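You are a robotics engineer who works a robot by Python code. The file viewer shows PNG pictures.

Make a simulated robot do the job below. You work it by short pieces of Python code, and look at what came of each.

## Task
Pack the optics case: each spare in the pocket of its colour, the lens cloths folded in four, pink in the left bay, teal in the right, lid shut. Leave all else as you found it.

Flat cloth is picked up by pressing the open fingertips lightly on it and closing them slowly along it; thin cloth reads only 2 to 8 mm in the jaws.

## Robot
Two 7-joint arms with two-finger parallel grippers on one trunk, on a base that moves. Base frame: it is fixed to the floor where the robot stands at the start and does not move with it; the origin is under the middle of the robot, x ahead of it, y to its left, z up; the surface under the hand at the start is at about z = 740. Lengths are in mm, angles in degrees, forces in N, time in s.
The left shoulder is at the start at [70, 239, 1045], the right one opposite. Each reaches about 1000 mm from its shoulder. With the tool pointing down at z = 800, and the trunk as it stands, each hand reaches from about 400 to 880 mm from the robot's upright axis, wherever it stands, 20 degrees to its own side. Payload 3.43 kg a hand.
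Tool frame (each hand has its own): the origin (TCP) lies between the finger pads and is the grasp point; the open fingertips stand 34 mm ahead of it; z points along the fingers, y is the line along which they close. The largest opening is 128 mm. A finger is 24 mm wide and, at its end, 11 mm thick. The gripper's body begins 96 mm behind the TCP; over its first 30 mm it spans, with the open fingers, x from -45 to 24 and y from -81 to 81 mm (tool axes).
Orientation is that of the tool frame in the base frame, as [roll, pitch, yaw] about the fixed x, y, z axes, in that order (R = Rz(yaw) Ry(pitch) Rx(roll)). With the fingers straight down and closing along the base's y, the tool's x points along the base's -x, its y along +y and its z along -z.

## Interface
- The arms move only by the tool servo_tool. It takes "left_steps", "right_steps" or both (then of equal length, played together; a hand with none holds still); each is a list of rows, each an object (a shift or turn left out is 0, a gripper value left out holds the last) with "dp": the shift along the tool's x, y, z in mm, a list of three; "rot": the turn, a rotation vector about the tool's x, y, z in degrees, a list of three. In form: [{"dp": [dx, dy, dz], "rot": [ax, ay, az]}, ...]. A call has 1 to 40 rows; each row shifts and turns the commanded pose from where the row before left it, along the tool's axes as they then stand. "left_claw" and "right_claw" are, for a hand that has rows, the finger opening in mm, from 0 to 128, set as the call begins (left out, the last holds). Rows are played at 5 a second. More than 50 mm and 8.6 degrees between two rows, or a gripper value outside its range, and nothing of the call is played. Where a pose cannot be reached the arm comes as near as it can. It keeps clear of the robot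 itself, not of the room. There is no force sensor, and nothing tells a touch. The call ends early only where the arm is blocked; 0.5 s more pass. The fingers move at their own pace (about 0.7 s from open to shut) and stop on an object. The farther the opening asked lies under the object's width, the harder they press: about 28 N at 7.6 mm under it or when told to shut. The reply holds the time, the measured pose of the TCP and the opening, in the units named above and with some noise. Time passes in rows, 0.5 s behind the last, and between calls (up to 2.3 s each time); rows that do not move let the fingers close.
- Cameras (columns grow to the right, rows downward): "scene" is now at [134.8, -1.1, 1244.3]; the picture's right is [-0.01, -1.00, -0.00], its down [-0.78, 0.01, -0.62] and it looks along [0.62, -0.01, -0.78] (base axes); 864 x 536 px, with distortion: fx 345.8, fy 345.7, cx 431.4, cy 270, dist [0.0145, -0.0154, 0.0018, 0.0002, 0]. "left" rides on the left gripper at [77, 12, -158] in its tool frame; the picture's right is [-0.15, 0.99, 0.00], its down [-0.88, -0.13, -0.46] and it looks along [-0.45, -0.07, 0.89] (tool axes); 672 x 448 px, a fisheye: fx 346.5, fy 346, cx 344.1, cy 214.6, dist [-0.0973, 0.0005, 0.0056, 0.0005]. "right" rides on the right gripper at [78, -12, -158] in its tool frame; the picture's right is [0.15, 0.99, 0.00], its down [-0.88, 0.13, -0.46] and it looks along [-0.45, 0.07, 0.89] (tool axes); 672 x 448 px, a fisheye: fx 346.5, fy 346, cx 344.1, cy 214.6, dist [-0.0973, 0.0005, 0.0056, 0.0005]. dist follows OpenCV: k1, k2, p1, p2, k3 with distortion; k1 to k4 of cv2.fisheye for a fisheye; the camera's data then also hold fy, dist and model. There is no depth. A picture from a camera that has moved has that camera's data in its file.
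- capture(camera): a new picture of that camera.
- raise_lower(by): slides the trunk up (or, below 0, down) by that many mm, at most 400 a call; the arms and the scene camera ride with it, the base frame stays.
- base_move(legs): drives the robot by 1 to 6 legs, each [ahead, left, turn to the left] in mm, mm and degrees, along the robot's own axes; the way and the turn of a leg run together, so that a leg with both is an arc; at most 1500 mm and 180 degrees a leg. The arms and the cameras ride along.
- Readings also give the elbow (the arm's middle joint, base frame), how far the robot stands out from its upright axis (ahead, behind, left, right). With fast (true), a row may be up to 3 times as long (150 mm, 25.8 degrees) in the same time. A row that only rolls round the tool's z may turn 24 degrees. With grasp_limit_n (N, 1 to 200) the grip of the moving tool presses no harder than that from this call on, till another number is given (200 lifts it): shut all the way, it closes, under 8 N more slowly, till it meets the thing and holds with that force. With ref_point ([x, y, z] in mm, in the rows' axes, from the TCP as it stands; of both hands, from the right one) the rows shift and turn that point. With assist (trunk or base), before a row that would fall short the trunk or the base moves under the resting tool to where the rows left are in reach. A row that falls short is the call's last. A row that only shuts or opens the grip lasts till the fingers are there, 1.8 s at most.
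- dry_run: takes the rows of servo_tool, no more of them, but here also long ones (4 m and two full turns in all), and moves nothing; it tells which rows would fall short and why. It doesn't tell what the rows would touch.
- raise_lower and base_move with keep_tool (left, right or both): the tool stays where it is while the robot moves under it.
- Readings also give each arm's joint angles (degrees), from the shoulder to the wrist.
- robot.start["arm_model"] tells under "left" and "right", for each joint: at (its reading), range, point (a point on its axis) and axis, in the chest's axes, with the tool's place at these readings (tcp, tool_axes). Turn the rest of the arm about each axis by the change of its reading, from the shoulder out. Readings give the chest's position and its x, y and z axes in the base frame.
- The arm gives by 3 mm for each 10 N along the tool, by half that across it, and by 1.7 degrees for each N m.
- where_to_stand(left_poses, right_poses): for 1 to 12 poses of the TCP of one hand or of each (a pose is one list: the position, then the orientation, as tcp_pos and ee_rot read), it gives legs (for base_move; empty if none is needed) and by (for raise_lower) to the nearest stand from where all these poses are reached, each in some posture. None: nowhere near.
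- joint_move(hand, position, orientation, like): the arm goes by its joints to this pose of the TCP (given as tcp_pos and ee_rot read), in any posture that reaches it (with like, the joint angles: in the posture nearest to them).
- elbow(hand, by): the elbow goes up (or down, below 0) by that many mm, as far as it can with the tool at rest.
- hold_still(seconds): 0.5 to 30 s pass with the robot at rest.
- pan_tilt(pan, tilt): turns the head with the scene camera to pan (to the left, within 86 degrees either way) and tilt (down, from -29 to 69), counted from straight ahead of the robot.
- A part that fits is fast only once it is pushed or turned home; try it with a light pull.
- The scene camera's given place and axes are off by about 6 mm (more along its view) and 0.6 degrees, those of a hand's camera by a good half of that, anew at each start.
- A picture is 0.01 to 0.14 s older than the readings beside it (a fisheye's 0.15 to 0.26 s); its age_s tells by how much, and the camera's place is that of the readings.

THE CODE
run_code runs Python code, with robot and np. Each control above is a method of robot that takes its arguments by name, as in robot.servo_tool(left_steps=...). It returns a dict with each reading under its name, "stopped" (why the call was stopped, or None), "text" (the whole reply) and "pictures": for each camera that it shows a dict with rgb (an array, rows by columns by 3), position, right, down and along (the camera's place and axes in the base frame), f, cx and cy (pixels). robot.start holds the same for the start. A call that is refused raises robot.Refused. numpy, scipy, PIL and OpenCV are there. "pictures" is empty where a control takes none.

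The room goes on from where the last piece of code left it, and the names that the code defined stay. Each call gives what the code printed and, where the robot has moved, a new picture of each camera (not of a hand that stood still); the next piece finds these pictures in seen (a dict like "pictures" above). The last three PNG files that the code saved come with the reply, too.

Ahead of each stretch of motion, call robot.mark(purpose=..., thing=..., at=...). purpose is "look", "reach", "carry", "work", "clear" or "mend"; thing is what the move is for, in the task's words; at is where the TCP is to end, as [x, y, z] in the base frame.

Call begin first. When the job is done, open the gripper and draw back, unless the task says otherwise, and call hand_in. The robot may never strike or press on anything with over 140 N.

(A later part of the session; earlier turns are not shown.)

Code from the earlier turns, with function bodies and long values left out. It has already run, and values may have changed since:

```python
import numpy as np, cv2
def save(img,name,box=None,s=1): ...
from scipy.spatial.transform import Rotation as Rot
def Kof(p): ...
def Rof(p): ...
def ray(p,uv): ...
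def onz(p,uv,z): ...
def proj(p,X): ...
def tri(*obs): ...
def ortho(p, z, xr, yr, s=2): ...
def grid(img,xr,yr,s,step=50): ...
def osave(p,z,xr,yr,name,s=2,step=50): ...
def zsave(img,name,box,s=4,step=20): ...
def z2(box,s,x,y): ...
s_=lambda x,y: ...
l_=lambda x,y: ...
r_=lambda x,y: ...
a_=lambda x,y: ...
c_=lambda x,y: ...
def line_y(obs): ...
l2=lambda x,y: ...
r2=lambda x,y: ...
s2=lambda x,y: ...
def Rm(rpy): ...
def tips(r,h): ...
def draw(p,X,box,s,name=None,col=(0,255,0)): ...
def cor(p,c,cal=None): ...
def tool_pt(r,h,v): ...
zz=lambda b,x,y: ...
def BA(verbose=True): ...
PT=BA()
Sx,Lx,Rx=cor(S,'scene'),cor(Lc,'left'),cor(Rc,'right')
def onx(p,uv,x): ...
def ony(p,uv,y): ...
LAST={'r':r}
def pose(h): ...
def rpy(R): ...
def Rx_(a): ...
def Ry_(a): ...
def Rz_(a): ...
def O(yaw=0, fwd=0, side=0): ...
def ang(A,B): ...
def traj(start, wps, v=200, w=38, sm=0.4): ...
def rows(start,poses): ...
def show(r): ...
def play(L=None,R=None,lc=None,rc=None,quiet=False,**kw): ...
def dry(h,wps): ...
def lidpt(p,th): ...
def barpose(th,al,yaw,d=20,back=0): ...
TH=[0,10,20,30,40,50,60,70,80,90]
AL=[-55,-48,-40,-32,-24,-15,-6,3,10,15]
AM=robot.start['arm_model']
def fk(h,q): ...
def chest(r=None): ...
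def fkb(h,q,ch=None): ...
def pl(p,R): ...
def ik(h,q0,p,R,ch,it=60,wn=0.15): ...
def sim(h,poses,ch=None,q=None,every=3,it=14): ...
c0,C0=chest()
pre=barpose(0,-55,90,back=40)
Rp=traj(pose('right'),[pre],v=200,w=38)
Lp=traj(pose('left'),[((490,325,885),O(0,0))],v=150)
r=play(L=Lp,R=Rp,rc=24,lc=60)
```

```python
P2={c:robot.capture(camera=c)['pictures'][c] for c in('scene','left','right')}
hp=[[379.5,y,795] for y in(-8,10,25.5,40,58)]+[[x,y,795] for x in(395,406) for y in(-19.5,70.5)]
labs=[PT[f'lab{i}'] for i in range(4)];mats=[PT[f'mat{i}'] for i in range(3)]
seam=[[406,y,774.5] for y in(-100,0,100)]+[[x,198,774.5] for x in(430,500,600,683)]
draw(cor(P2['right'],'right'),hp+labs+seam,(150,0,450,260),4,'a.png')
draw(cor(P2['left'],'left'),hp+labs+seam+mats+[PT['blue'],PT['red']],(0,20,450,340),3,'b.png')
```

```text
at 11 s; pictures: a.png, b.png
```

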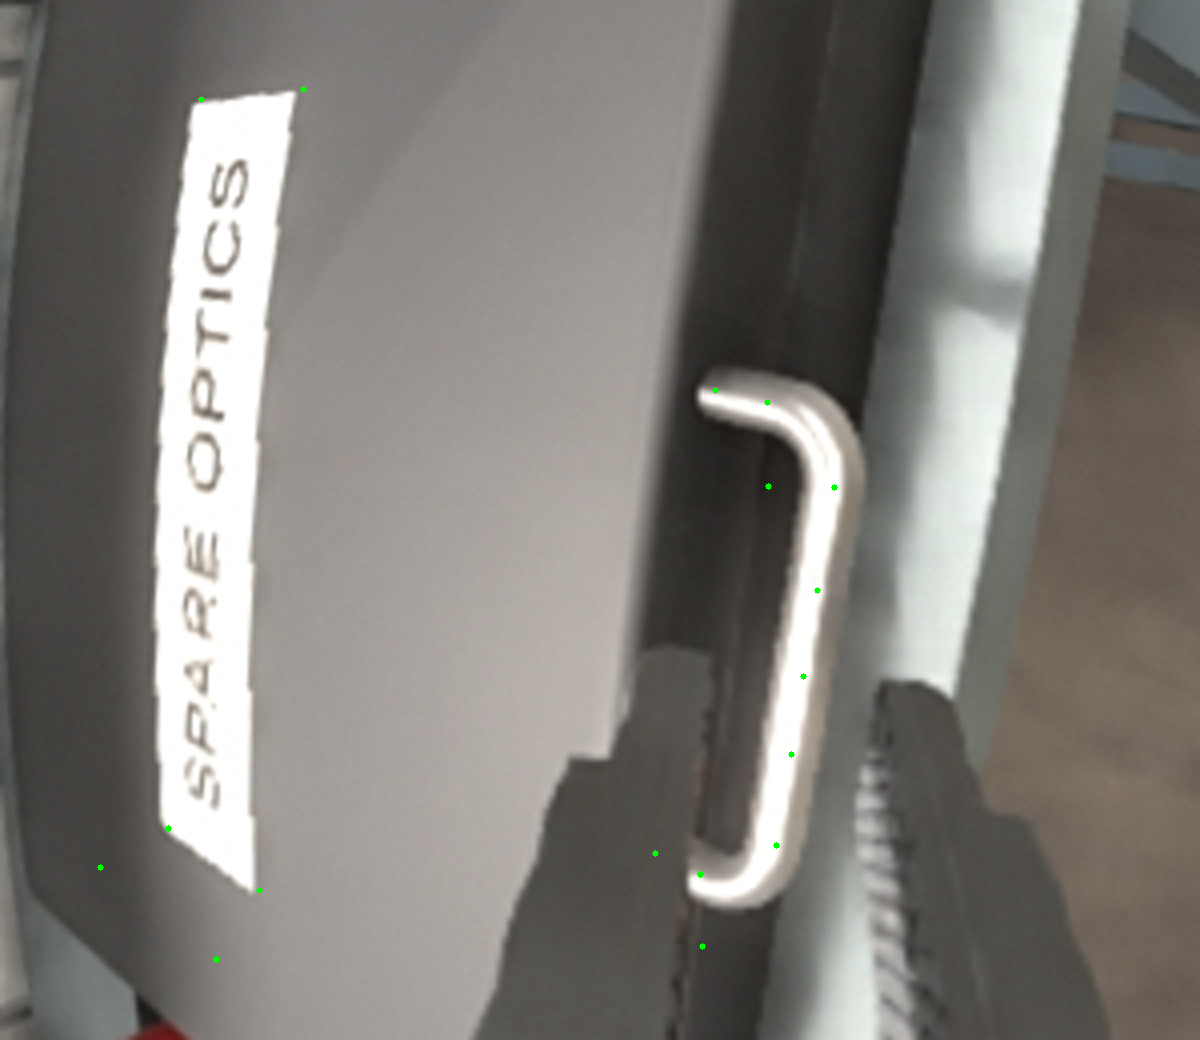

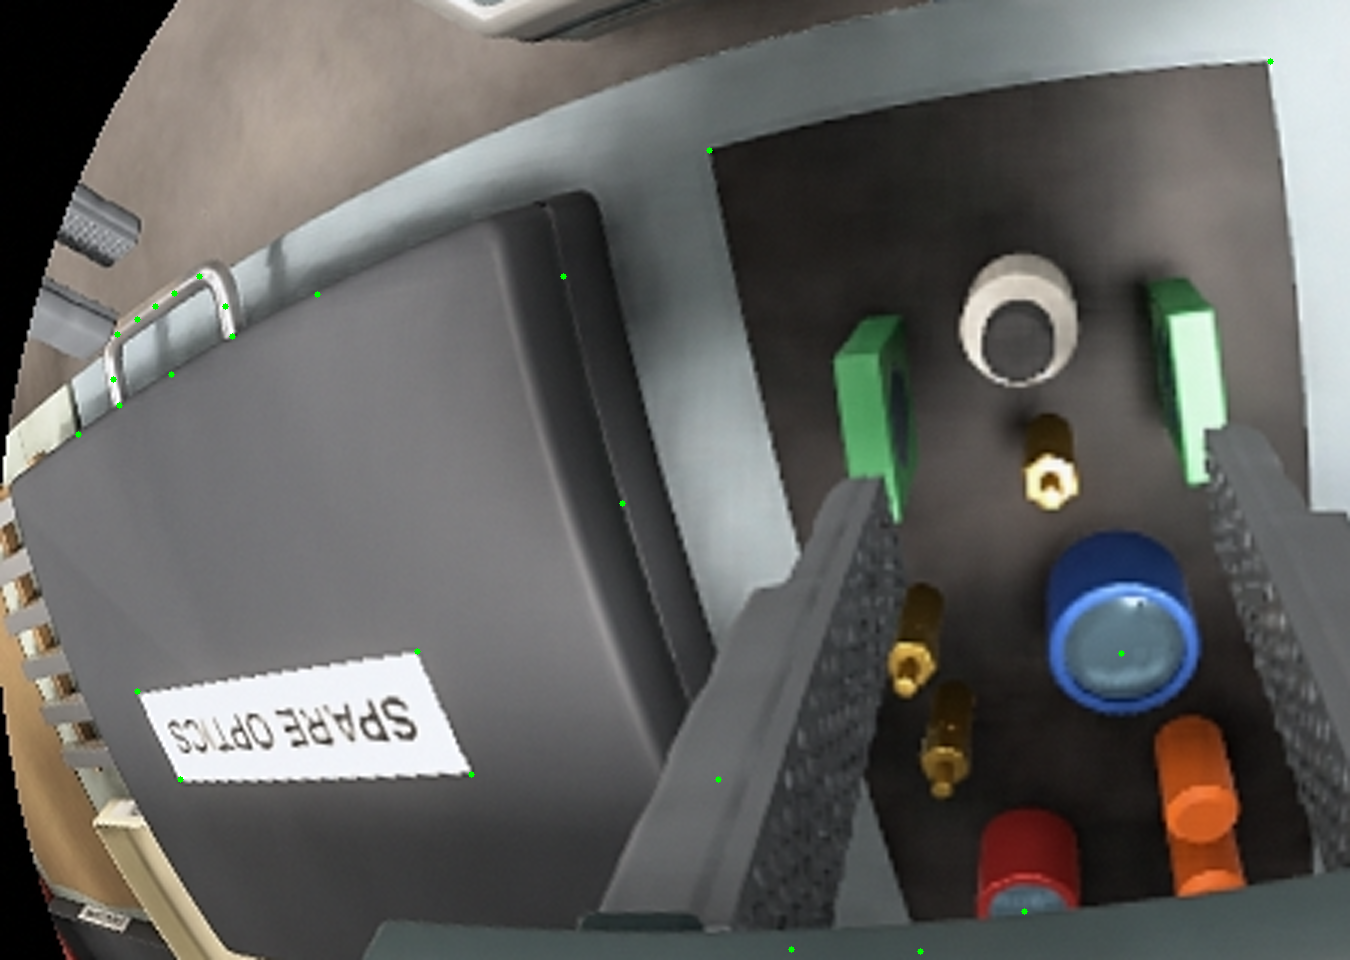

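```python
g=barpose(0,-55,90)
robot.mark(purpose="reach",thing="lid handle of the optics case",at=[float(x) for x in g[0]])
r=play(R=traj(pose('right'),[g],v=90),quiet=True)
r=play(R=[pose('right')],rc=0,grasp_limit_n=7)
if r['right_opening']>4:
    ths=np.arange(5,46,5)
    w=[barpose(t,np.interp(t,TH,AL),90) for t in ths]
    robot.mark(purpose="work",thing="lid of the optics case",at=[float(x) for x in w[-1][0]])
    r=play(R=traj(pose('right'),w,v=110))
```

```text
left [488.3, 324.3, 885.8] [180.0, -0.4, -180.0] open 60.1 q [98.7, 57.2, -88.6, 112.7, 97.7, -96.3, 55.9] elb [273.9, 582.3, 1086.6]
right [368.0, 26.1, 811.5] [-145.0, -0.6, -90.0] open 9.5 q [103.6, 0.0, -108.3, 138.6, -117.3, 95.0, -129.3] elb [432.4, -208.9, 1136.5]
t 13.2 base [-55.3, -1.2, -0.1] chest [-50.1, 1.7, 1044.8] stopped None
left [488.0, 324.2, 885.7] [180.0, -0.4, -180.0] open 60.1 q [98.6, 57.2, -88.6, 112.7, 97.7, -96.3, 55.9] elb [271.2, 582.2, 1083.6]
right [462.4, 22.8, 1008.5] [-109.7, 0.4, -89.8] open 9.5 q [129.3, 0.3, -112.0, 138.3, -126.9, 99.8, -128.7] elb [355.0, -209.7, 1306.3]
t 16.3 base [-55.3, -1.2, -0.1] chest [-50.4, 2.0, 1044.6] stopped None
at 16 s; pictures: scene, right
```

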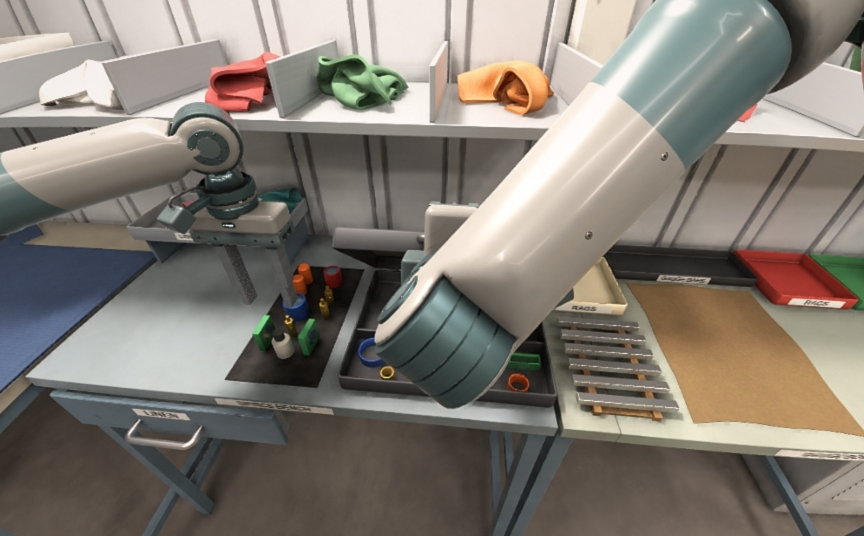

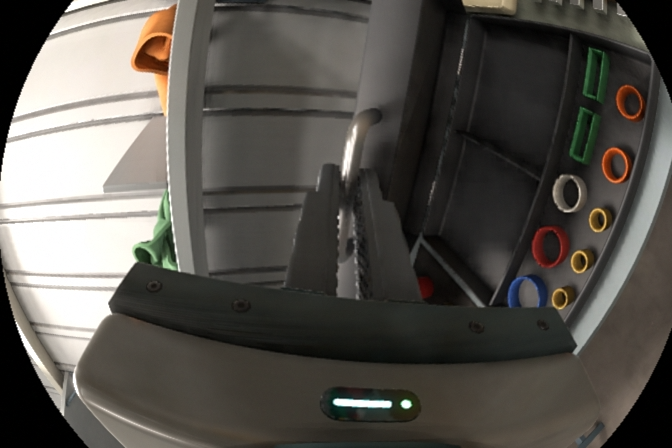

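```python
P3={c:robot.capture(camera=c)['pictures'][c] for c in('scene','left','right')}
print(w[-1][0],rpy(w[-1][1]))
R3=cor(P3['right'],'right')
sh=[[587,y,1101.2] for y in range(-140,200,20)]+[[587,y,1117.6] for y in range(-140,200,20)]
hp45=[lidpt(p,45) for p in hp+[[406,y,808] for y in(-140,-100,-60)]+[[406,y,774.5] for y in(-140,-100,-60)]]
draw(R3,sh+hp45+[[683,y,774.5] for y in(-140,-60,25,100,190)],(120,0,500,310),3,'a.png')
draw(cor(P3['left'],'left'),hp45+[lidpt([x,198,z],45) for x in(406,500,600,682) for z in(774.5,808)],(0,20,450,400),3,'b.png')
```

```text
[ 464.    25.5 1010.3] [-109.5    0.   -90. ]
at 16 s; pictures: a.png, b.png
```

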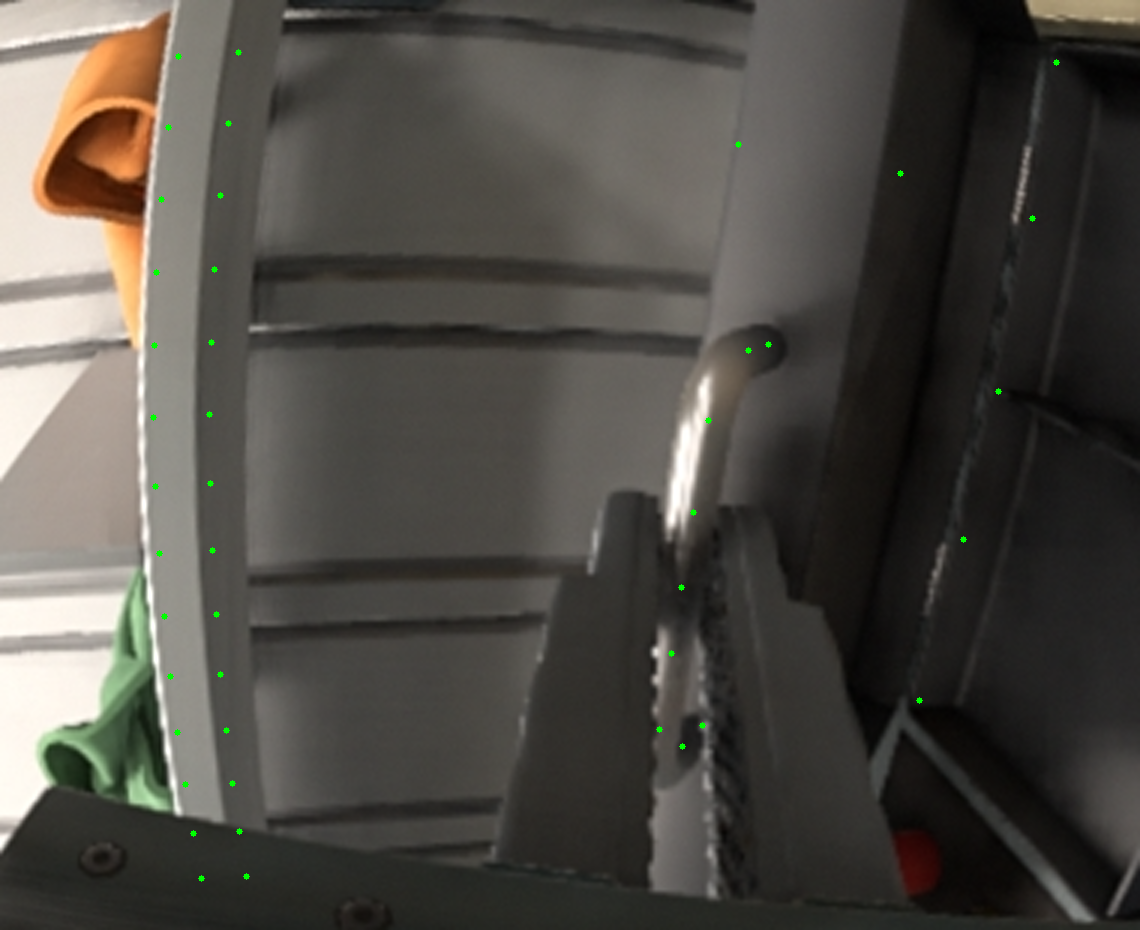

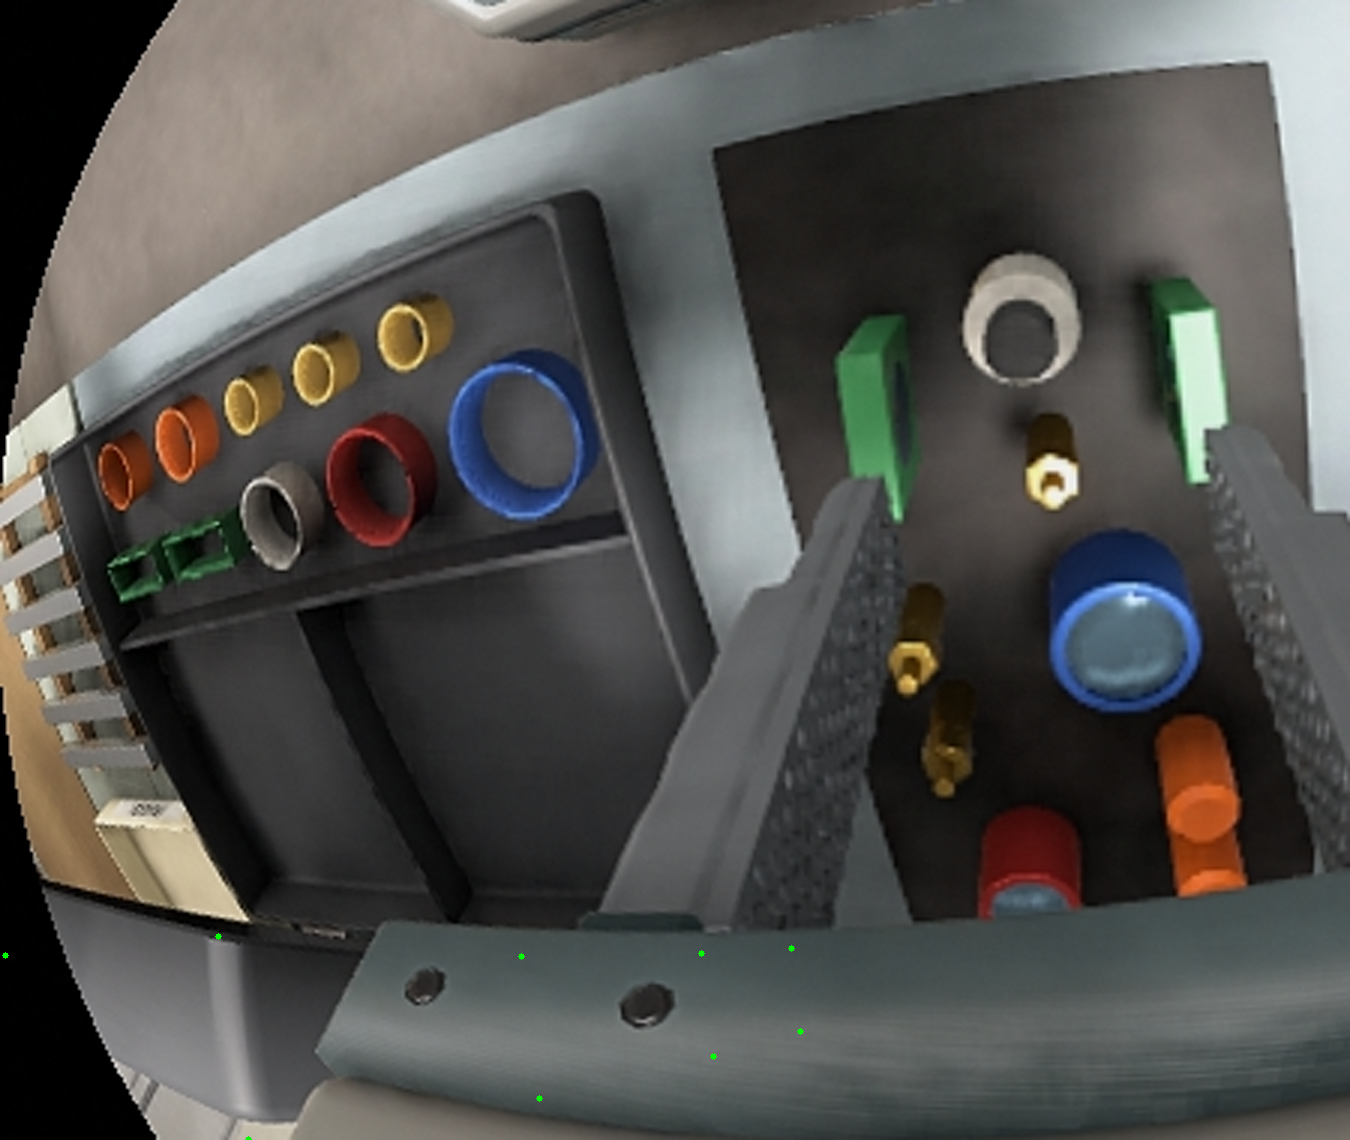

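```python
q3=lambda x,y:z2((120,0),3,x,y); L3=cor(P3['left'],'left'); S3=cor(P3['scene'],'scene')
print('shelf top',line_y([(Sx,s2(1100,37)),(Sx,s2(700,39)),(R3,q3(142,420)),(R3,q3(150,200)),(Lx,l2(900,600)),(Rx,r2(600,616))]))
print('shelf low',line_y([(Sx,s2(1100,86)),(Sx,s2(700,91)),(R3,q3(196,420)),(R3,q3(207,200)),(Lx,l2(850,527)),(Rx,r2(600,540))]))
print('underside at wall',onx(R3,q3(248,420),858))
print('hinge',line_y([(R3,q3(1022,180)),(R3,q3(935,585)),(L3,z2((0,20),3,325,932))]))
print('leg root', ony(R3,q3(765,347),-19.5), lidpt([406,-19.5,795],45))
```

```text
shelf top (array([ 580.1, 1119.4]), array([-1.1, -0.7,  0.6,  0.4, -0.1,  1.2]))
shelf low (array([ 581.1, 1103.8]), array([-0.7, -1.4,  0.8,  0.4,  0.5,  0.7]))
underside at wall [ 858.   100.  1104.1]
hinge (array([646.8, 813.5]), array([-0.2,  0.2,  0. ]))
leg root [498.5 -19.5 987.1] [501.6 -19.5 984.9]
at 16 s; pictures: none, as the robot has not moved
```

```python
w=[barpose(t,np.interp(t,[45,50,60,70,80,88],[-19.5,-15,-6,3,10,15]),90) for t in(50,55,60,65,70,75,80,84,88)]
d=dry('right',w);print(d['text'])
if 'every row' in d['text']:
    robot.mark(purpose="work",thing="lid of the optics case",at=[float(x) for x in w[-1][0]])
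    r=play(R=traj(pose('right'),w,v=90));print(w[-1][0])
```

```text
every row is in reach
STOPPED time: 20.8
left_tcp_pos: [486.6, 325.2, 886.4]
left_ee_rot: [-180.0, 0.0, 179.9]
left_opening: 60.1
left_joint angles: [98.5, 57.2, -88.6, 112.6, 97.5, -96.1, 55.8]
left_elbow: [269.0, 580.1, 1082.9]
right_tcp_pos: [631.2, 26.3, 1078.7]
right_ee_rot: [-77.4, 0.5, -89.9]
right_opening: 10.2
right_joint angles: [127.0, -2.8, -134.5, 115.8, -160.7, 99.4, -128.3]
right_elbow: [368.2, -196.4, 1283.8]
right joints allow a turn about the tool's z of: [300.0, -60.0]
trunk travel left (down, up): [-525.0, 415.0]
robot x, y, heading: [-57.1, 4.4, -0.1]
stands out: [725.0, 299.0, 657.0, 306.0]
chest position: [-54.7, 1.7, 1044.7]
chest axes: [[1.0, -0.0003, -0.0017], [0.0003, 1.0, -0.0015], [0.0017, 0.0015, 1.0]]
head pan, tilt: [5.1, 38.0]
stopped in row 15 (right hand): the arm was blocked; the commanded pose is now the measured one
left [486.6, 325.2, 886.4] [-180.0, 0.0, 179.9] open 60.1 q [98.5, 57.2, -88.6, 112.6, 97.5, -96.1, 55.8] elb [269.0, 580.1, 1082.9]
right [631.2, 26.3, 1078.7] [-77.4, 0.5, -89.9] open 10.2 q [127.0, -2.8, -134.5, 115.8, -160.7, 99.4, -128.3] elb [368.2, -196.4, 1283.8]
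t 20.8 base [-57.1, 4.4, -0.1] chest [-54.7, 1.7, 1044.7] stopped stopped in row 15 (right hand): the arm was blocked; the commanded pose is now the measured one
[ 673.6   25.5 1073.4]
at 21 s; pictures: scene, right
```

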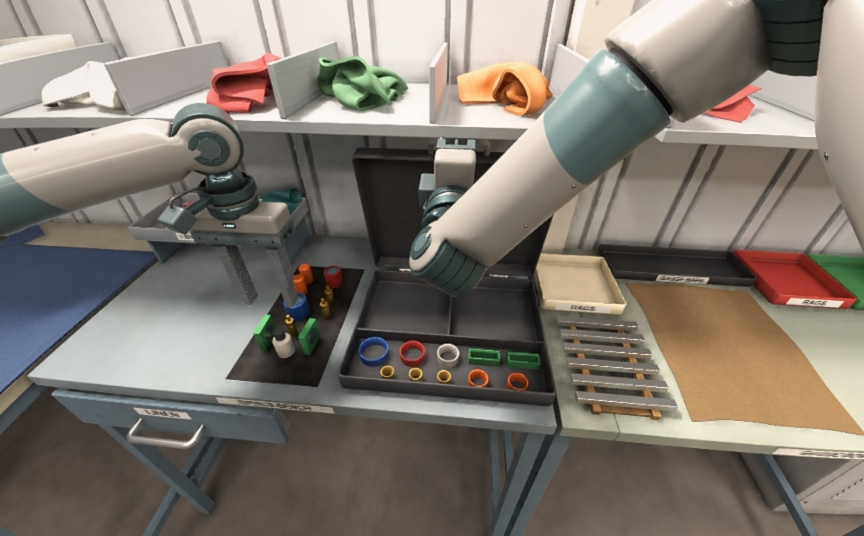

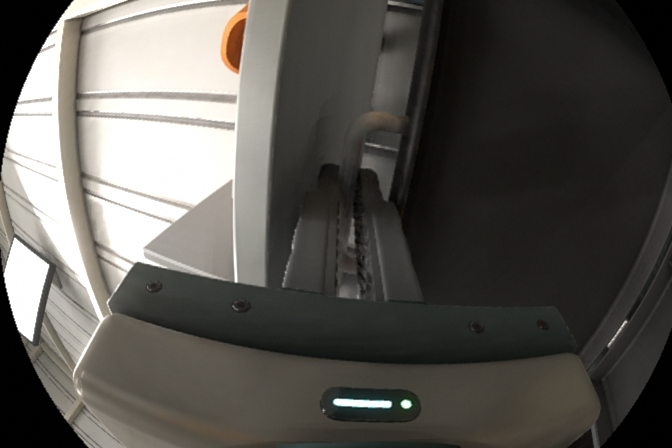

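```python
P4={c:robot.capture(camera=c)['pictures'][c] for c in('scene','left','right')}
def gam(im,g=.55): return (255*(im/255.)**g).astype(np.uint8)
R4=cor(P4['right'],'right');S4=cor(P4['scene'],'scene');L4=cor(P4['left'],'left')
q=dict(R4);q['rgb']=gam(R4['rgb'])
sh=[[581,y,1103.8] for y in range(-140,200,20)]+[[581,y,1119.4] for y in range(-140,200,20)]
draw(q,sh+[lidpt(p,80) for p in hp],(210,40,470,310),4,'a.png')
q=dict(S4);q['rgb']=gam(S4['rgb'])
draw(q,[lidpt(p,80) for p in hp]+[lidpt([406,y,774.5],80) for y in(-149,198)],(330,100,580,310),5,'b.png')
ps=traj((np.array([462.4,22.8,1008.5]),Rm([-109.7,0.4,-89.8])),w,v=90)
for i,(p,R) in enumerate(ps): print(i+1,p,rpy(R))
```

```text
1 [ 465.9   23.2 1011.2] [-108.9    0.3  -89.8]
2 [ 476.2   24.4 1019. ] [-106.7    0.2  -89.9]
3 [ 490.5   25.3 1028.9] [-103.7    0.   -90. ]
4 [ 505.4   25.5 1037.7] [-100.7    0.   -90. ]
5 [ 520.9   25.5 1045.6] [-97.6   0.  -90. ]
6 [ 536.9   25.5 1052.5] [-94.6   0.  -90. ]
7 [ 553.3   25.5 1058.3] [-91.5   0.  -90. ]
8 [ 570.    25.5 1063.2] [-88.6   0.  -90. ]
9 [ 587.    25.5 1067.2] [-85.9   0.  -90. ]
10 [ 604.1   25.5 1070.3] [-83.5   0.  -90. ]
11 [ 621.4   25.5 1072.4] [-81.3   0.  -90. ]
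12 [ 638.8   25.5 1073.6] [-79.1   0.  -90. ]
13 [ 656.2   25.5 1073.8] [-77.   0. -90.]
14 [ 669.1   25.5 1073.5] [-75.5   0.  -90. ]
15 [ 673.6   25.5 1073.4] [-75.   0. -90.]
at 21 s; pictures: a.png, b.png
```

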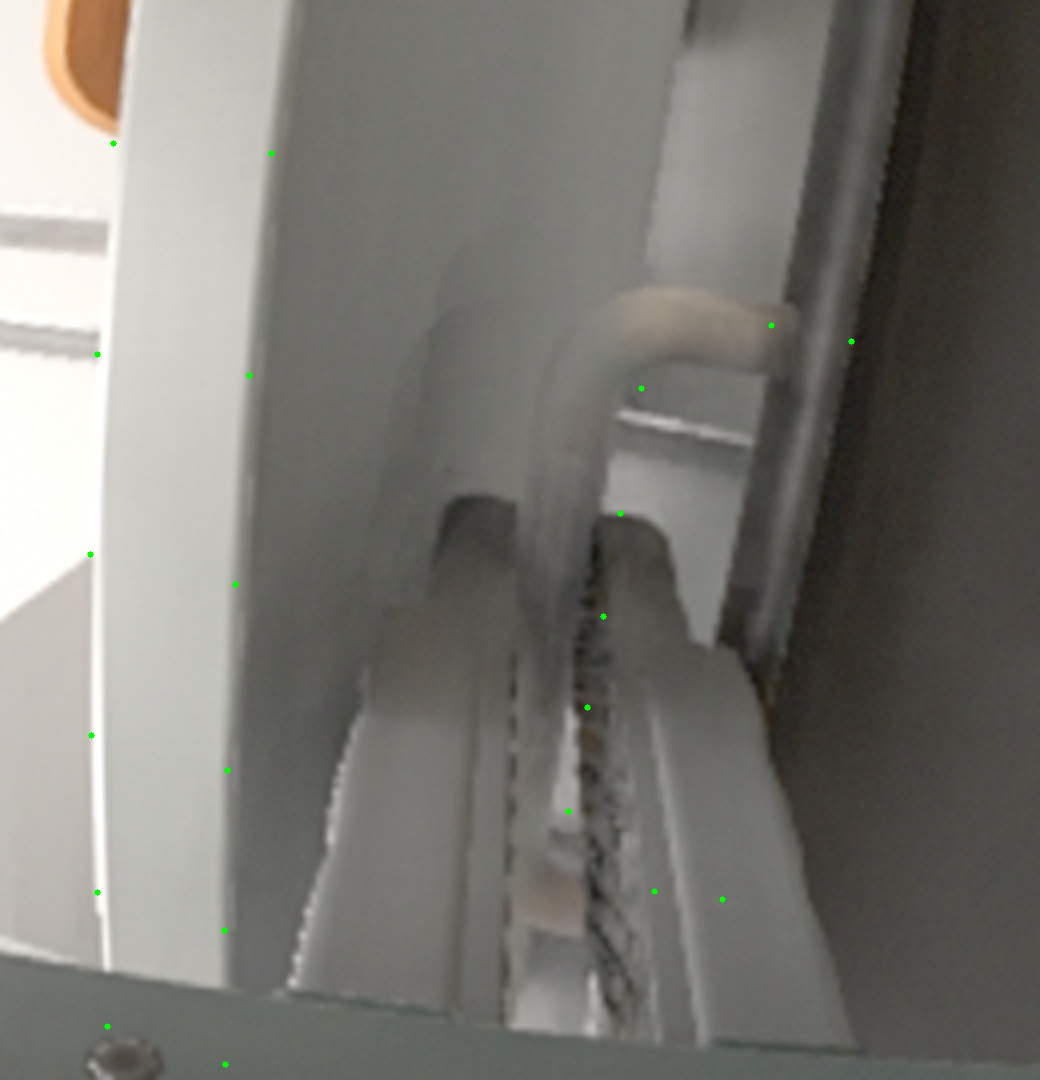

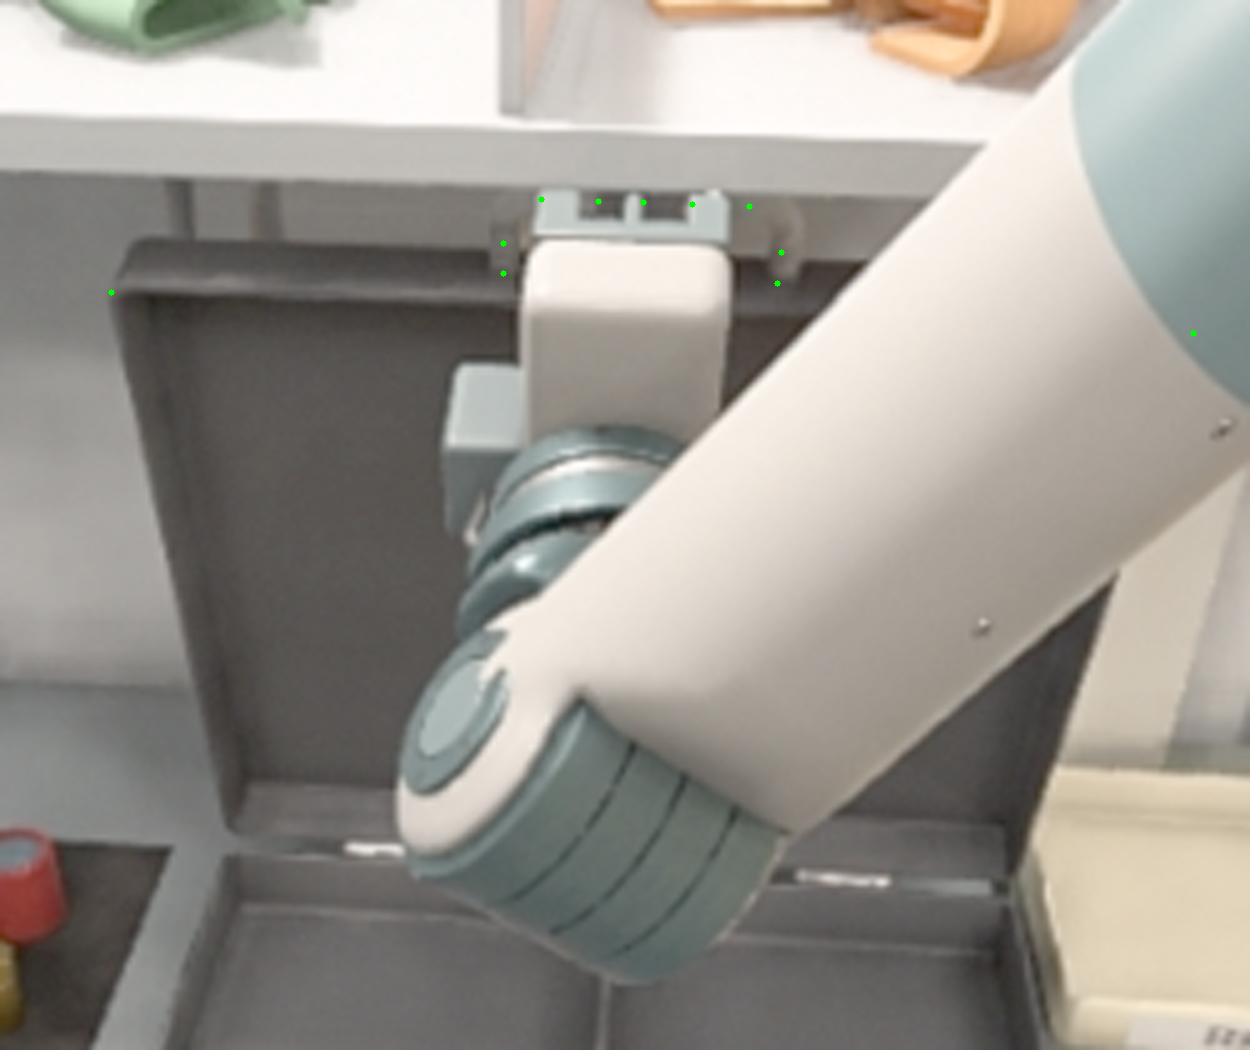

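```python
q4=lambda x,y:z2((210,40),4,x,y); s4=lambda x,y:z2((330,100),5,x,y)
print('bar',line_y([(R4,q4(560,520)),(R4,q4(575,430)),(Sx,s_(590,671))][:2]+[(S4,s4(640,176))]))
print('leg',ony(R4,q4(700,325),-19.5),ony(R4,q4(780,338),-19.5),ony(R4,q4(550,905),70.5),ony(S4,s4(503,270),70.5),ony(S4,s4(786,275),-19.5))
print('leg tri',tri((R4,q4(740,331)),(S4,s4(788,250))))
print('rim',line_y([(R4,q4(850,200)),(R4,q4(778,600)),(S4,s4(300,288)),(S4,s4(450,293))]))
for x in(683,686,690): print('hinge ray',onx(S4,s4(374,850),x),onx(S4,s4(845,880),x),onx(R3,q3(1022,180),x))
print('rim corner',ony(S4,s4(113,290),198),'low',ony(S4,s4(226,830),198), 'top outer',ony(S4,s4(135,242),198))
q=dict(L4);q['rgb']=gam(L4['rgb']);zsave(q['rgb'],'a.png',(0,150,300,448),4)
q=dict(R4);q['rgb']=gam(R4['rgb']);zsave(q['rgb'],'b.png',(372,100,672,448),3)
```

```text
bar (array([ 650.9, 1085.1]), array([ 0.1, -0.1,  0. ]))
leg [ 642.9  -19.5 1070.3] [ 645.5  -19.5 1060.2] [ 643.1   70.5 1076.5] [ 652.2   70.5 1053.2] [ 620.9  -19.5 1066.3]
leg tri (array([ 643.3,  -20.3, 1065.7]), [0.7, 0.7])
rim (array([ 626.1, 1054.7]), array([ 0.5, -0.5, -0.1,  0.1]))
hinge ray [683.  130.7 779.2] [683.  -76.8 778.1] [683.  -76.8 784.5]
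hinge ray [686.  131.3 776.7] [686.  -77.2 775.6] [686.  -76.9 782.1]
hinge ray [690.  132.1 773.5] [690.  -77.9 772.4] [690.  -77.2 778.9]
rim corner [ 637.1  198.  1047.4] low [686.8 198.  782.6] top outer [ 667.8  198.  1052.4]
at 21 s; pictures: a.png, b.png
```

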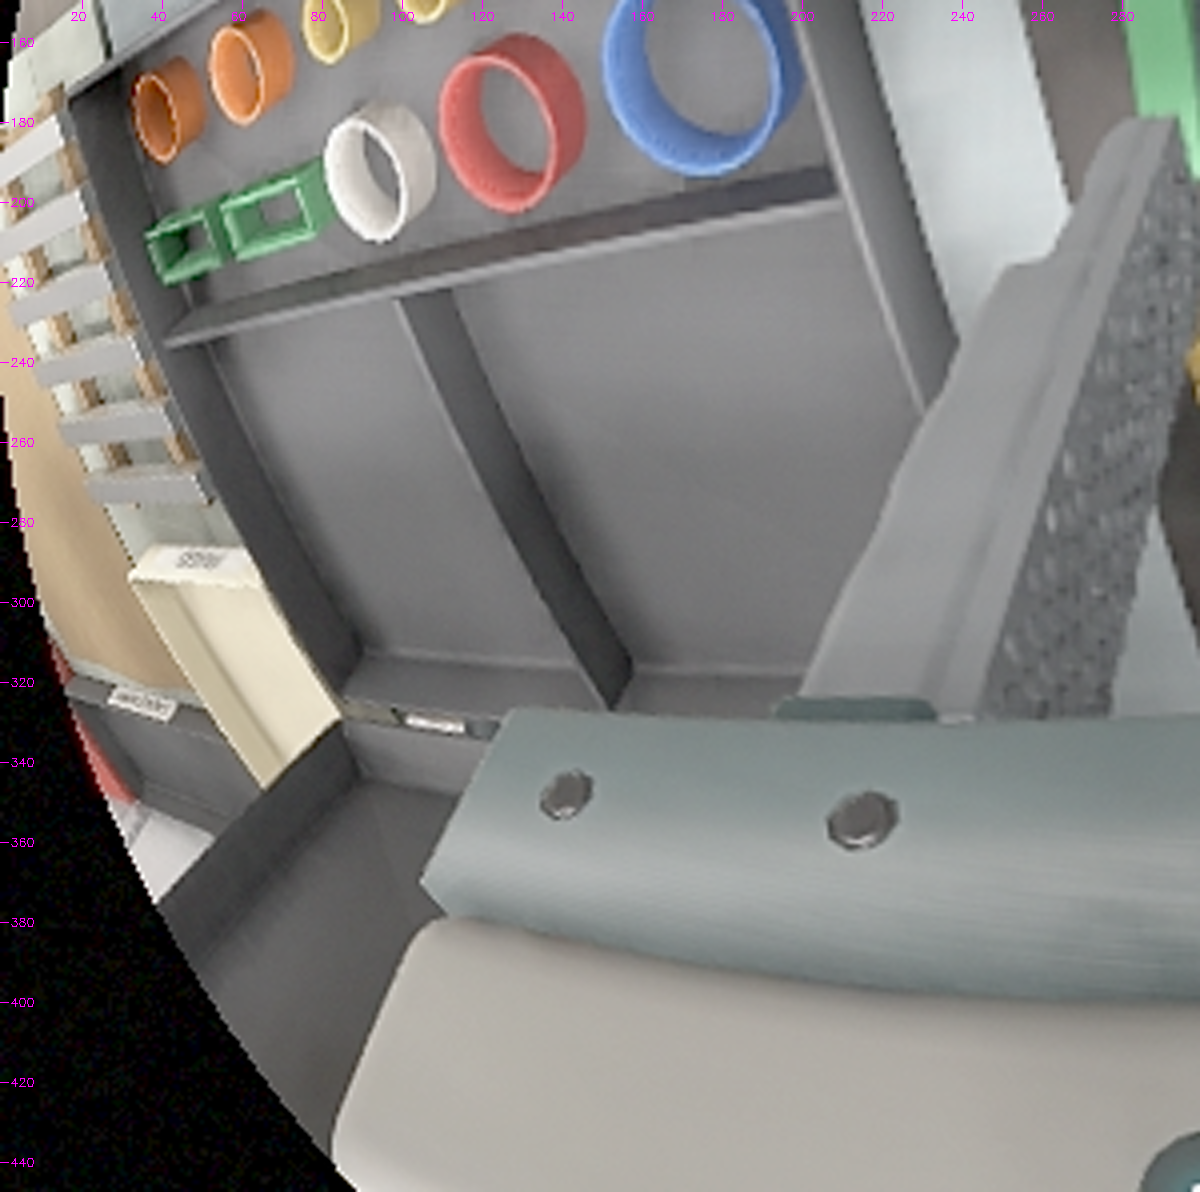

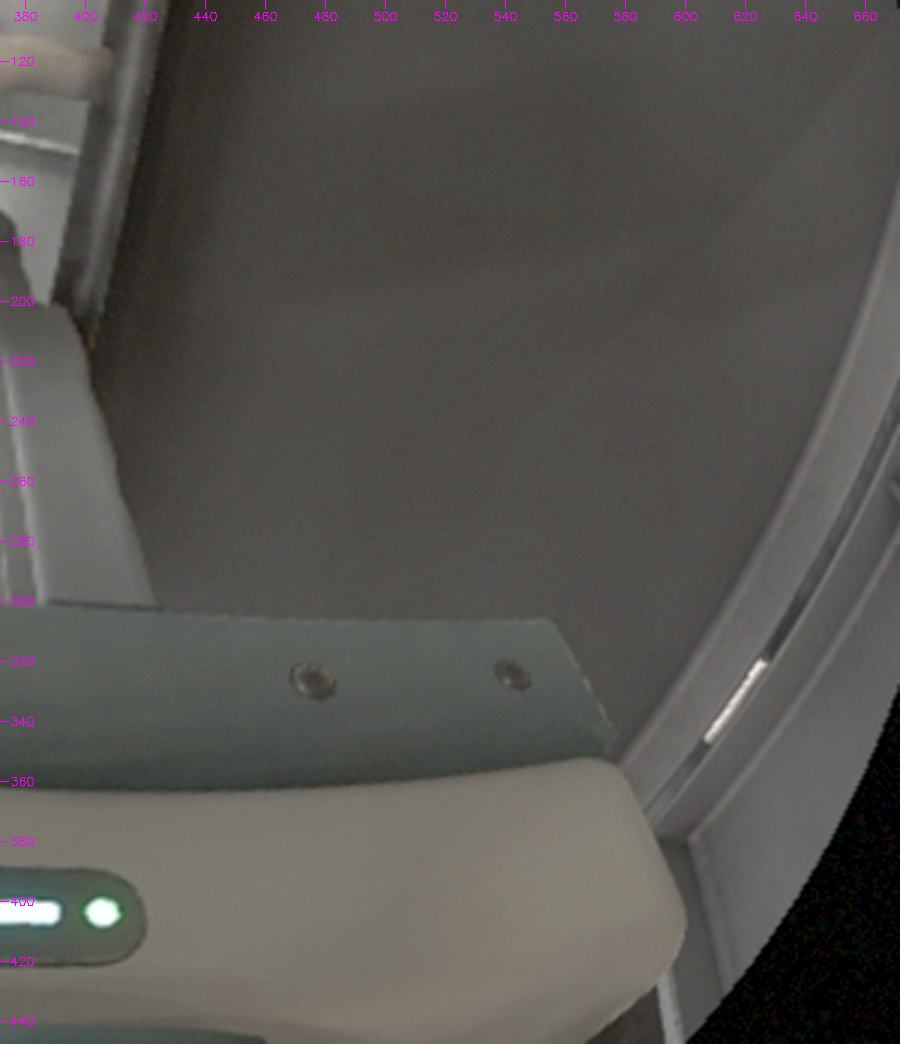

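```python
HINGE=np.array([687,25.5,777.])
def wallpose(th,fwd,back=0,r_=190,depth=18,y=195.5):
    tip=lidpt([687-r_,y,774.5+depth],th);R=O(0,fwd);return tip-R[:,2]*(34+back),R
pre=wallpose(79,85,back=45);print(pre[0],wallpose(79,85)[0],wallpose(100,72)[0])
d=dry('left',[pre,wallpose(79,85),wallpose(100,72)]);print(d['text'])
if 'every row' in d['text']:
    robot.mark(purpose="mend",thing="lid of the optics case",at=[float(x) for x in pre[0]])
    r=play(L=traj(pose('left'),[pre],v=150,w=38),lc=32)
```

```text
[587.3 195.5 973.4] [632.1 195.5 969.4] [702.9 195.5 971.9]
every row is in reach
left [588.0, 194.8, 971.6] [178.4, 84.7, 178.5] open 32.0 q [85.6, 46.9, -94.8, 138.6, -2.8, -91.9, 93.0] elb [329.9, 530.3, 1019.3]
right [631.1, 26.2, 1079.0] [-77.8, 0.4, -89.9] open 9.8 q [127.1, -2.7, -134.3, 116.1, -160.6, 99.4, -128.6] elb [370.5, -195.5, 1285.0]
t 24.3 base [-57.2, 4.4, -0.1] chest [-52.5, 1.6, 1046.1] stopped None
at 24 s; pictures: scene, left
```

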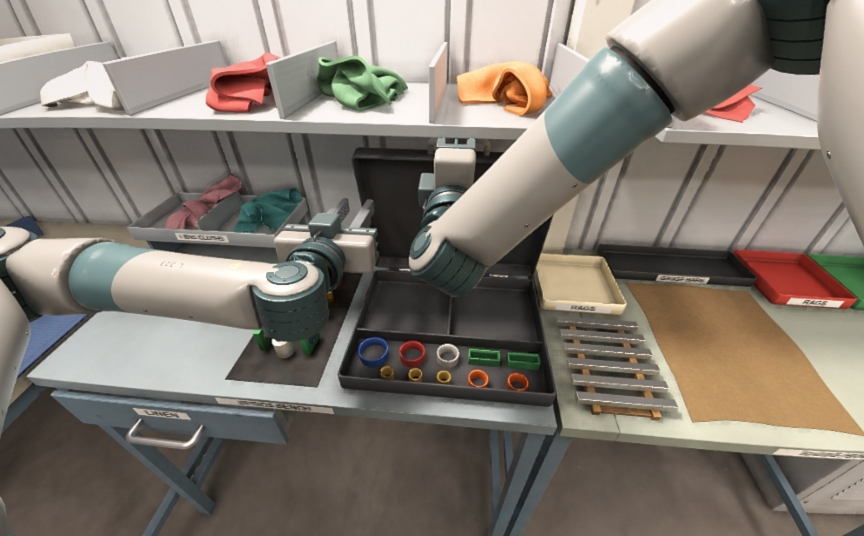

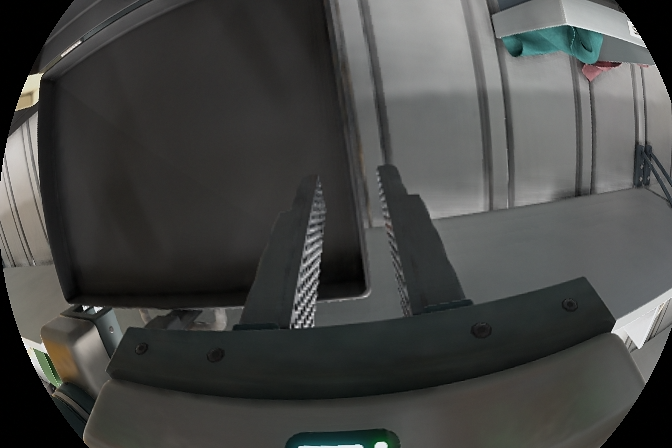

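```python
P5={c:robot.capture(camera=c)['pictures'][c] for c in('scene','left','right')}
L5=cor(P5['left'],'left');q=dict(L5);q['rgb']=gam(L5['rgb'])
X=[lidpt([x,y,774.5],79) for x in(406,450,500,550,600) for y in(198,193)]+[lidpt([x,193,803],79) for x in(411,450,500,550,600)]
draw(q,X,(250,20,450,330),4,'a.png')
```

```text
at 24 s; pictures: a.png
```

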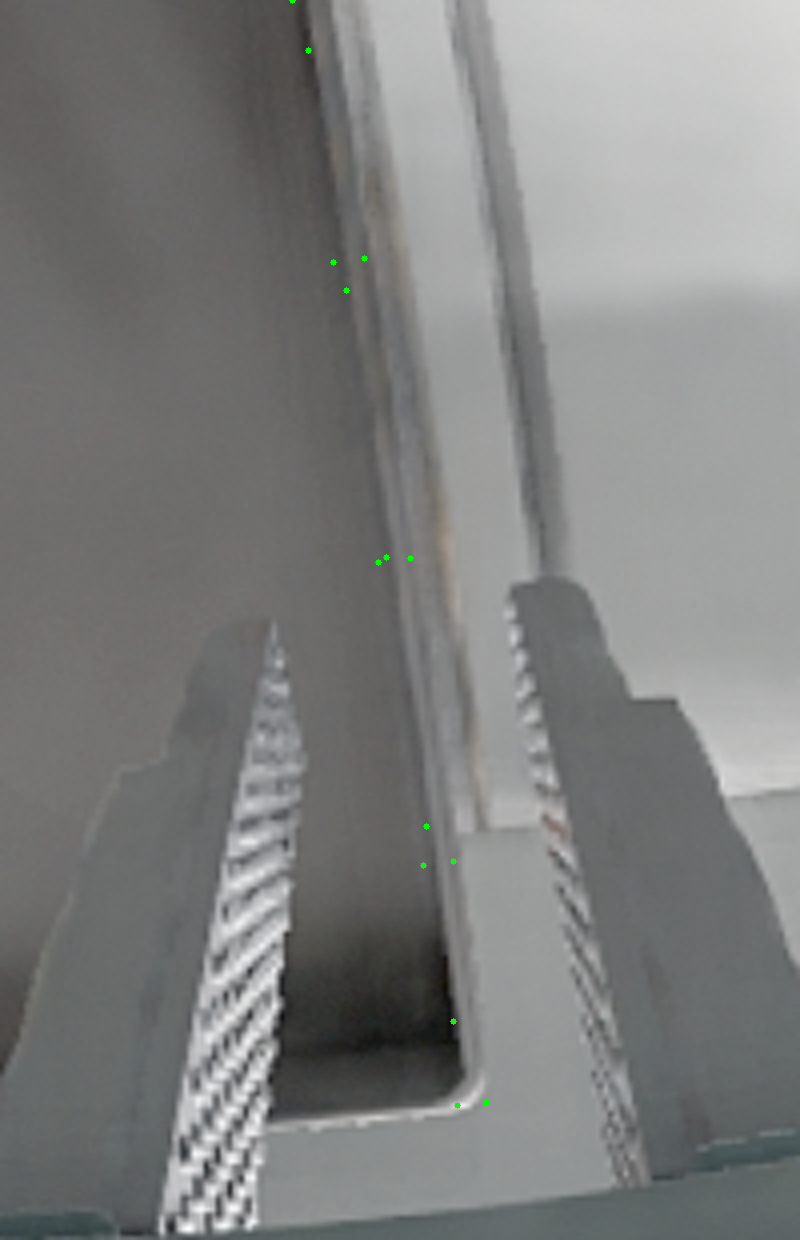

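```python
g=wallpose(79,85,y=197.2,depth=17)
robot.mark(purpose="mend",thing="lid of the optics case",at=[float(x) for x in g[0]])
r=play(L=traj(pose('left'),[g],v=90),quiet=True)
r=play(L=[pose('left')],lc=0,grasp_limit_n=5)
p,R=pose('right')
if r['left_opening']>1.5 and not r['stopped']:
    e=p-R[:,2]*70+[0,0,-2]
    robot.mark(purpose="clear",thing="lid handle of the optics case",at=[float(x) for x in e])
    r=play(R=traj((p,R),[(p-R[:,2]*25+[0,0,-1.5],R,35),(e,R,90)]),rc=13.5)
```

```text
left [631.6, 197.2, 970.2] [-179.7, 85.1, -179.6] open 3.5 q [85.8, 46.5, -94.4, 131.2, -2.7, -84.8, 93.2] elb [331.2, 529.1, 1017.1]
right [631.1, 26.2, 1079.0] [-77.8, 0.4, -89.8] open 9.8 q [127.3, -2.6, -134.2, 116.1, -160.5, 99.3, -128.6] elb [366.8, -195.6, 1283.7]
t 27.9 base [-57.2, 4.4, -0.1] chest [-52.6, 0.9, 1046.0] stopped None
left [631.6, 197.3, 969.9] [-179.9, 84.9, -180.0] open 4.0 q [85.8, 46.6, -94.4, 131.3, -2.5, -84.8, 93.2] elb [331.2, 529.1, 1017.1]
right [565.7, 25.5, 1058.6] [-76.8, 0.3, -89.9] open 13.6 q [128.4, -7.4, -134.4, 125.8, -155.9, 110.7, -121.7] elb [358.6, -162.6, 1289.6]
t 30.0 base [-57.2, 4.4, -0.1] chest [-52.7, 0.4, 1044.5] stopped None
at 30 s; pictures: scene, right, left
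```

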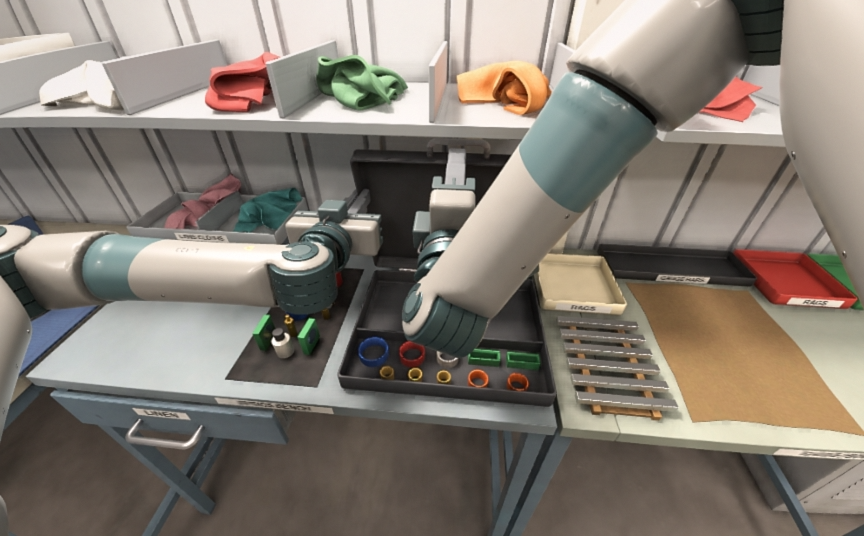

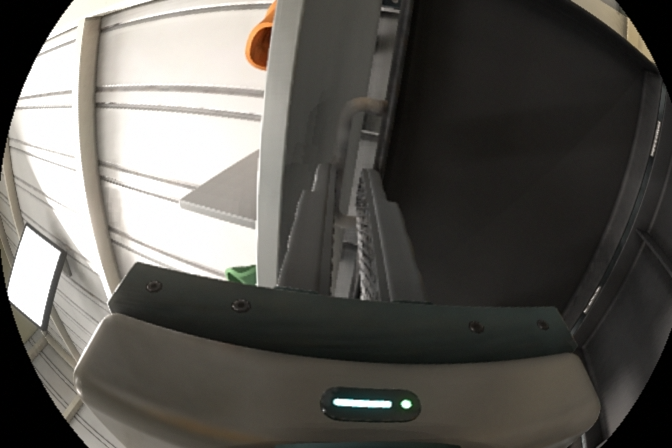

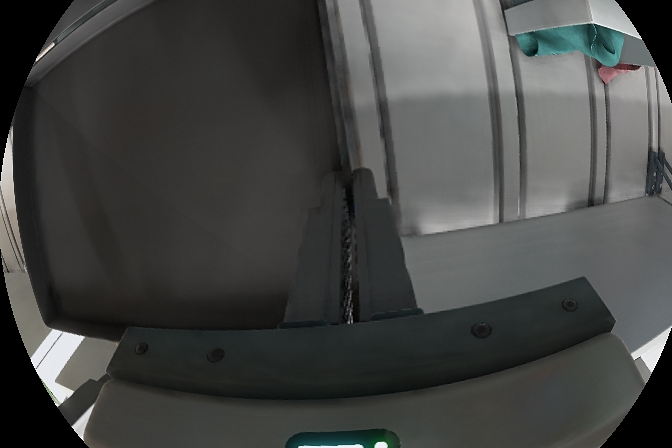

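```python
wr=[((535,-90,1020),O(80,80)),((470,-330,930),O(20,5))]
print(dry('right',wr)['text'])
g=wallpose(84,83,y=197.2,depth=17)
robot.mark(purpose="work",thing="lid of the optics case",at=[float(x) for x in g[0]])
r=play(L=traj(pose('left'),[g],v=20),R=traj(pose('right'),wr))
```

```text
every row is in reach
left [648.3, 198.3, 972.5] [-179.7, 83.2, -179.7] open 4.1 q [86.6, 46.2, -93.4, 128.4, 0.8, -82.3, 92.2] elb [333.1, 525.3, 1025.3]
right [471.8, -332.2, 931.0] [-178.4, 4.8, -159.6] open 13.6 q [128.8, 57.3, -120.4, 117.7, -75.0, 80.8, -145.9] elb [223.0, -586.4, 1196.0]
t 34.0 base [-57.2, 4.4, -0.1] chest [-52.7, 0.3, 1044.3] stopped None
at 34 s; pictures: scene, right, left
```

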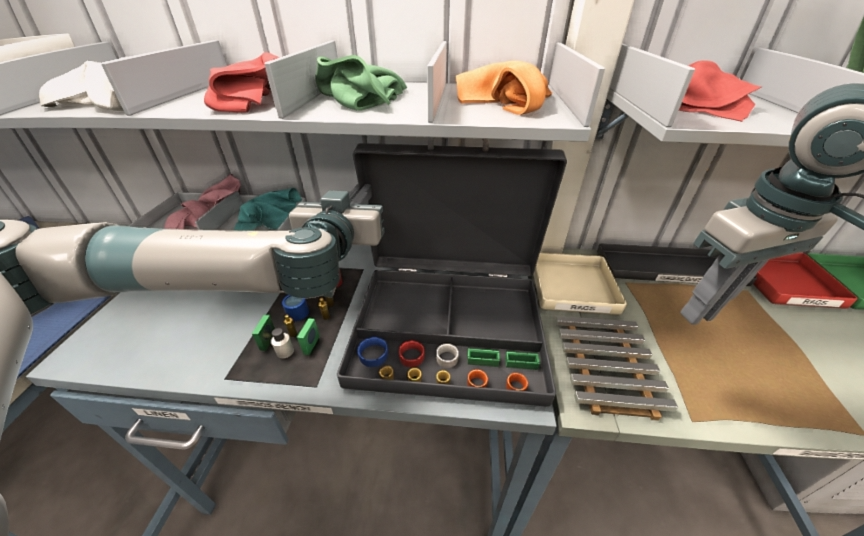

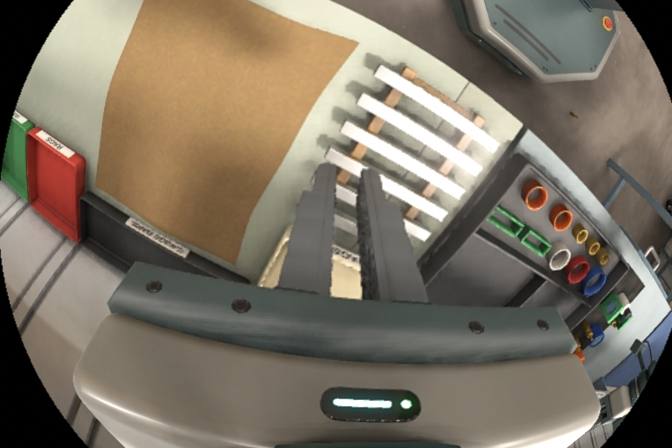

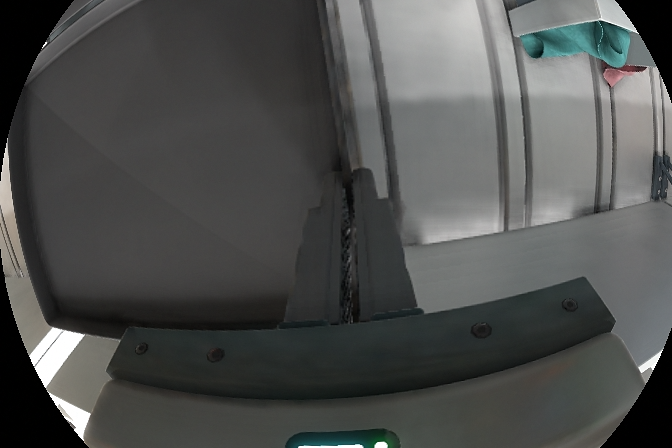

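```python
w=[wallpose(t,83-(t-84)*.8,y=197.4,depth=17) for t in(88,92,97)]
robot.mark(purpose="work",thing="lid of the optics case",at=[float(x) for x in w[-1][0]])
r=play(L=traj(pose('left'),w,v=45))
def cap(*cs): return [cor(robot.capture(camera=c)['pictures'][c],c) for c in cs]
S6,=cap('scene')
def lidview(Sc,name,ths=(75,80,85,90,95,100,105,110)):
    q=dict(Sc);q['rgb']=gam(Sc['rgb'])
    X=[lidpt([406,y,774.5],t) for t in ths for y in(-149,199)];uv=proj(Sc,X)
    b=(max(0,int(uv[:,0].min())-25),max(0,int(uv[:,1].min())-25),min(864,int(uv[:,0].max())+25),int(uv[:,1].max())+40)
    draw(q,X,b,5,name)
lidview(S6,'a.png')
```

```text
left [690.6, 197.6, 974.9] [180.0, 72.8, -179.9] open 4.1 q [91.9, 44.1, -91.6, 119.1, 18.4, -75.6, 86.4] elb [345.1, 515.1, 1052.7]
right [471.9, -332.2, 930.9] [-178.2, 4.7, -159.6] open 13.6 q [129.0, 57.1, -120.3, 117.5, -74.8, 81.1, -145.9] elb [221.7, -584.4, 1190.2]
t 35.7 base [-57.2, 4.4, -0.1] chest [-51.4, 0.1, 1042.4] stopped None
at 36 s; pictures: scene, left, a.png
```

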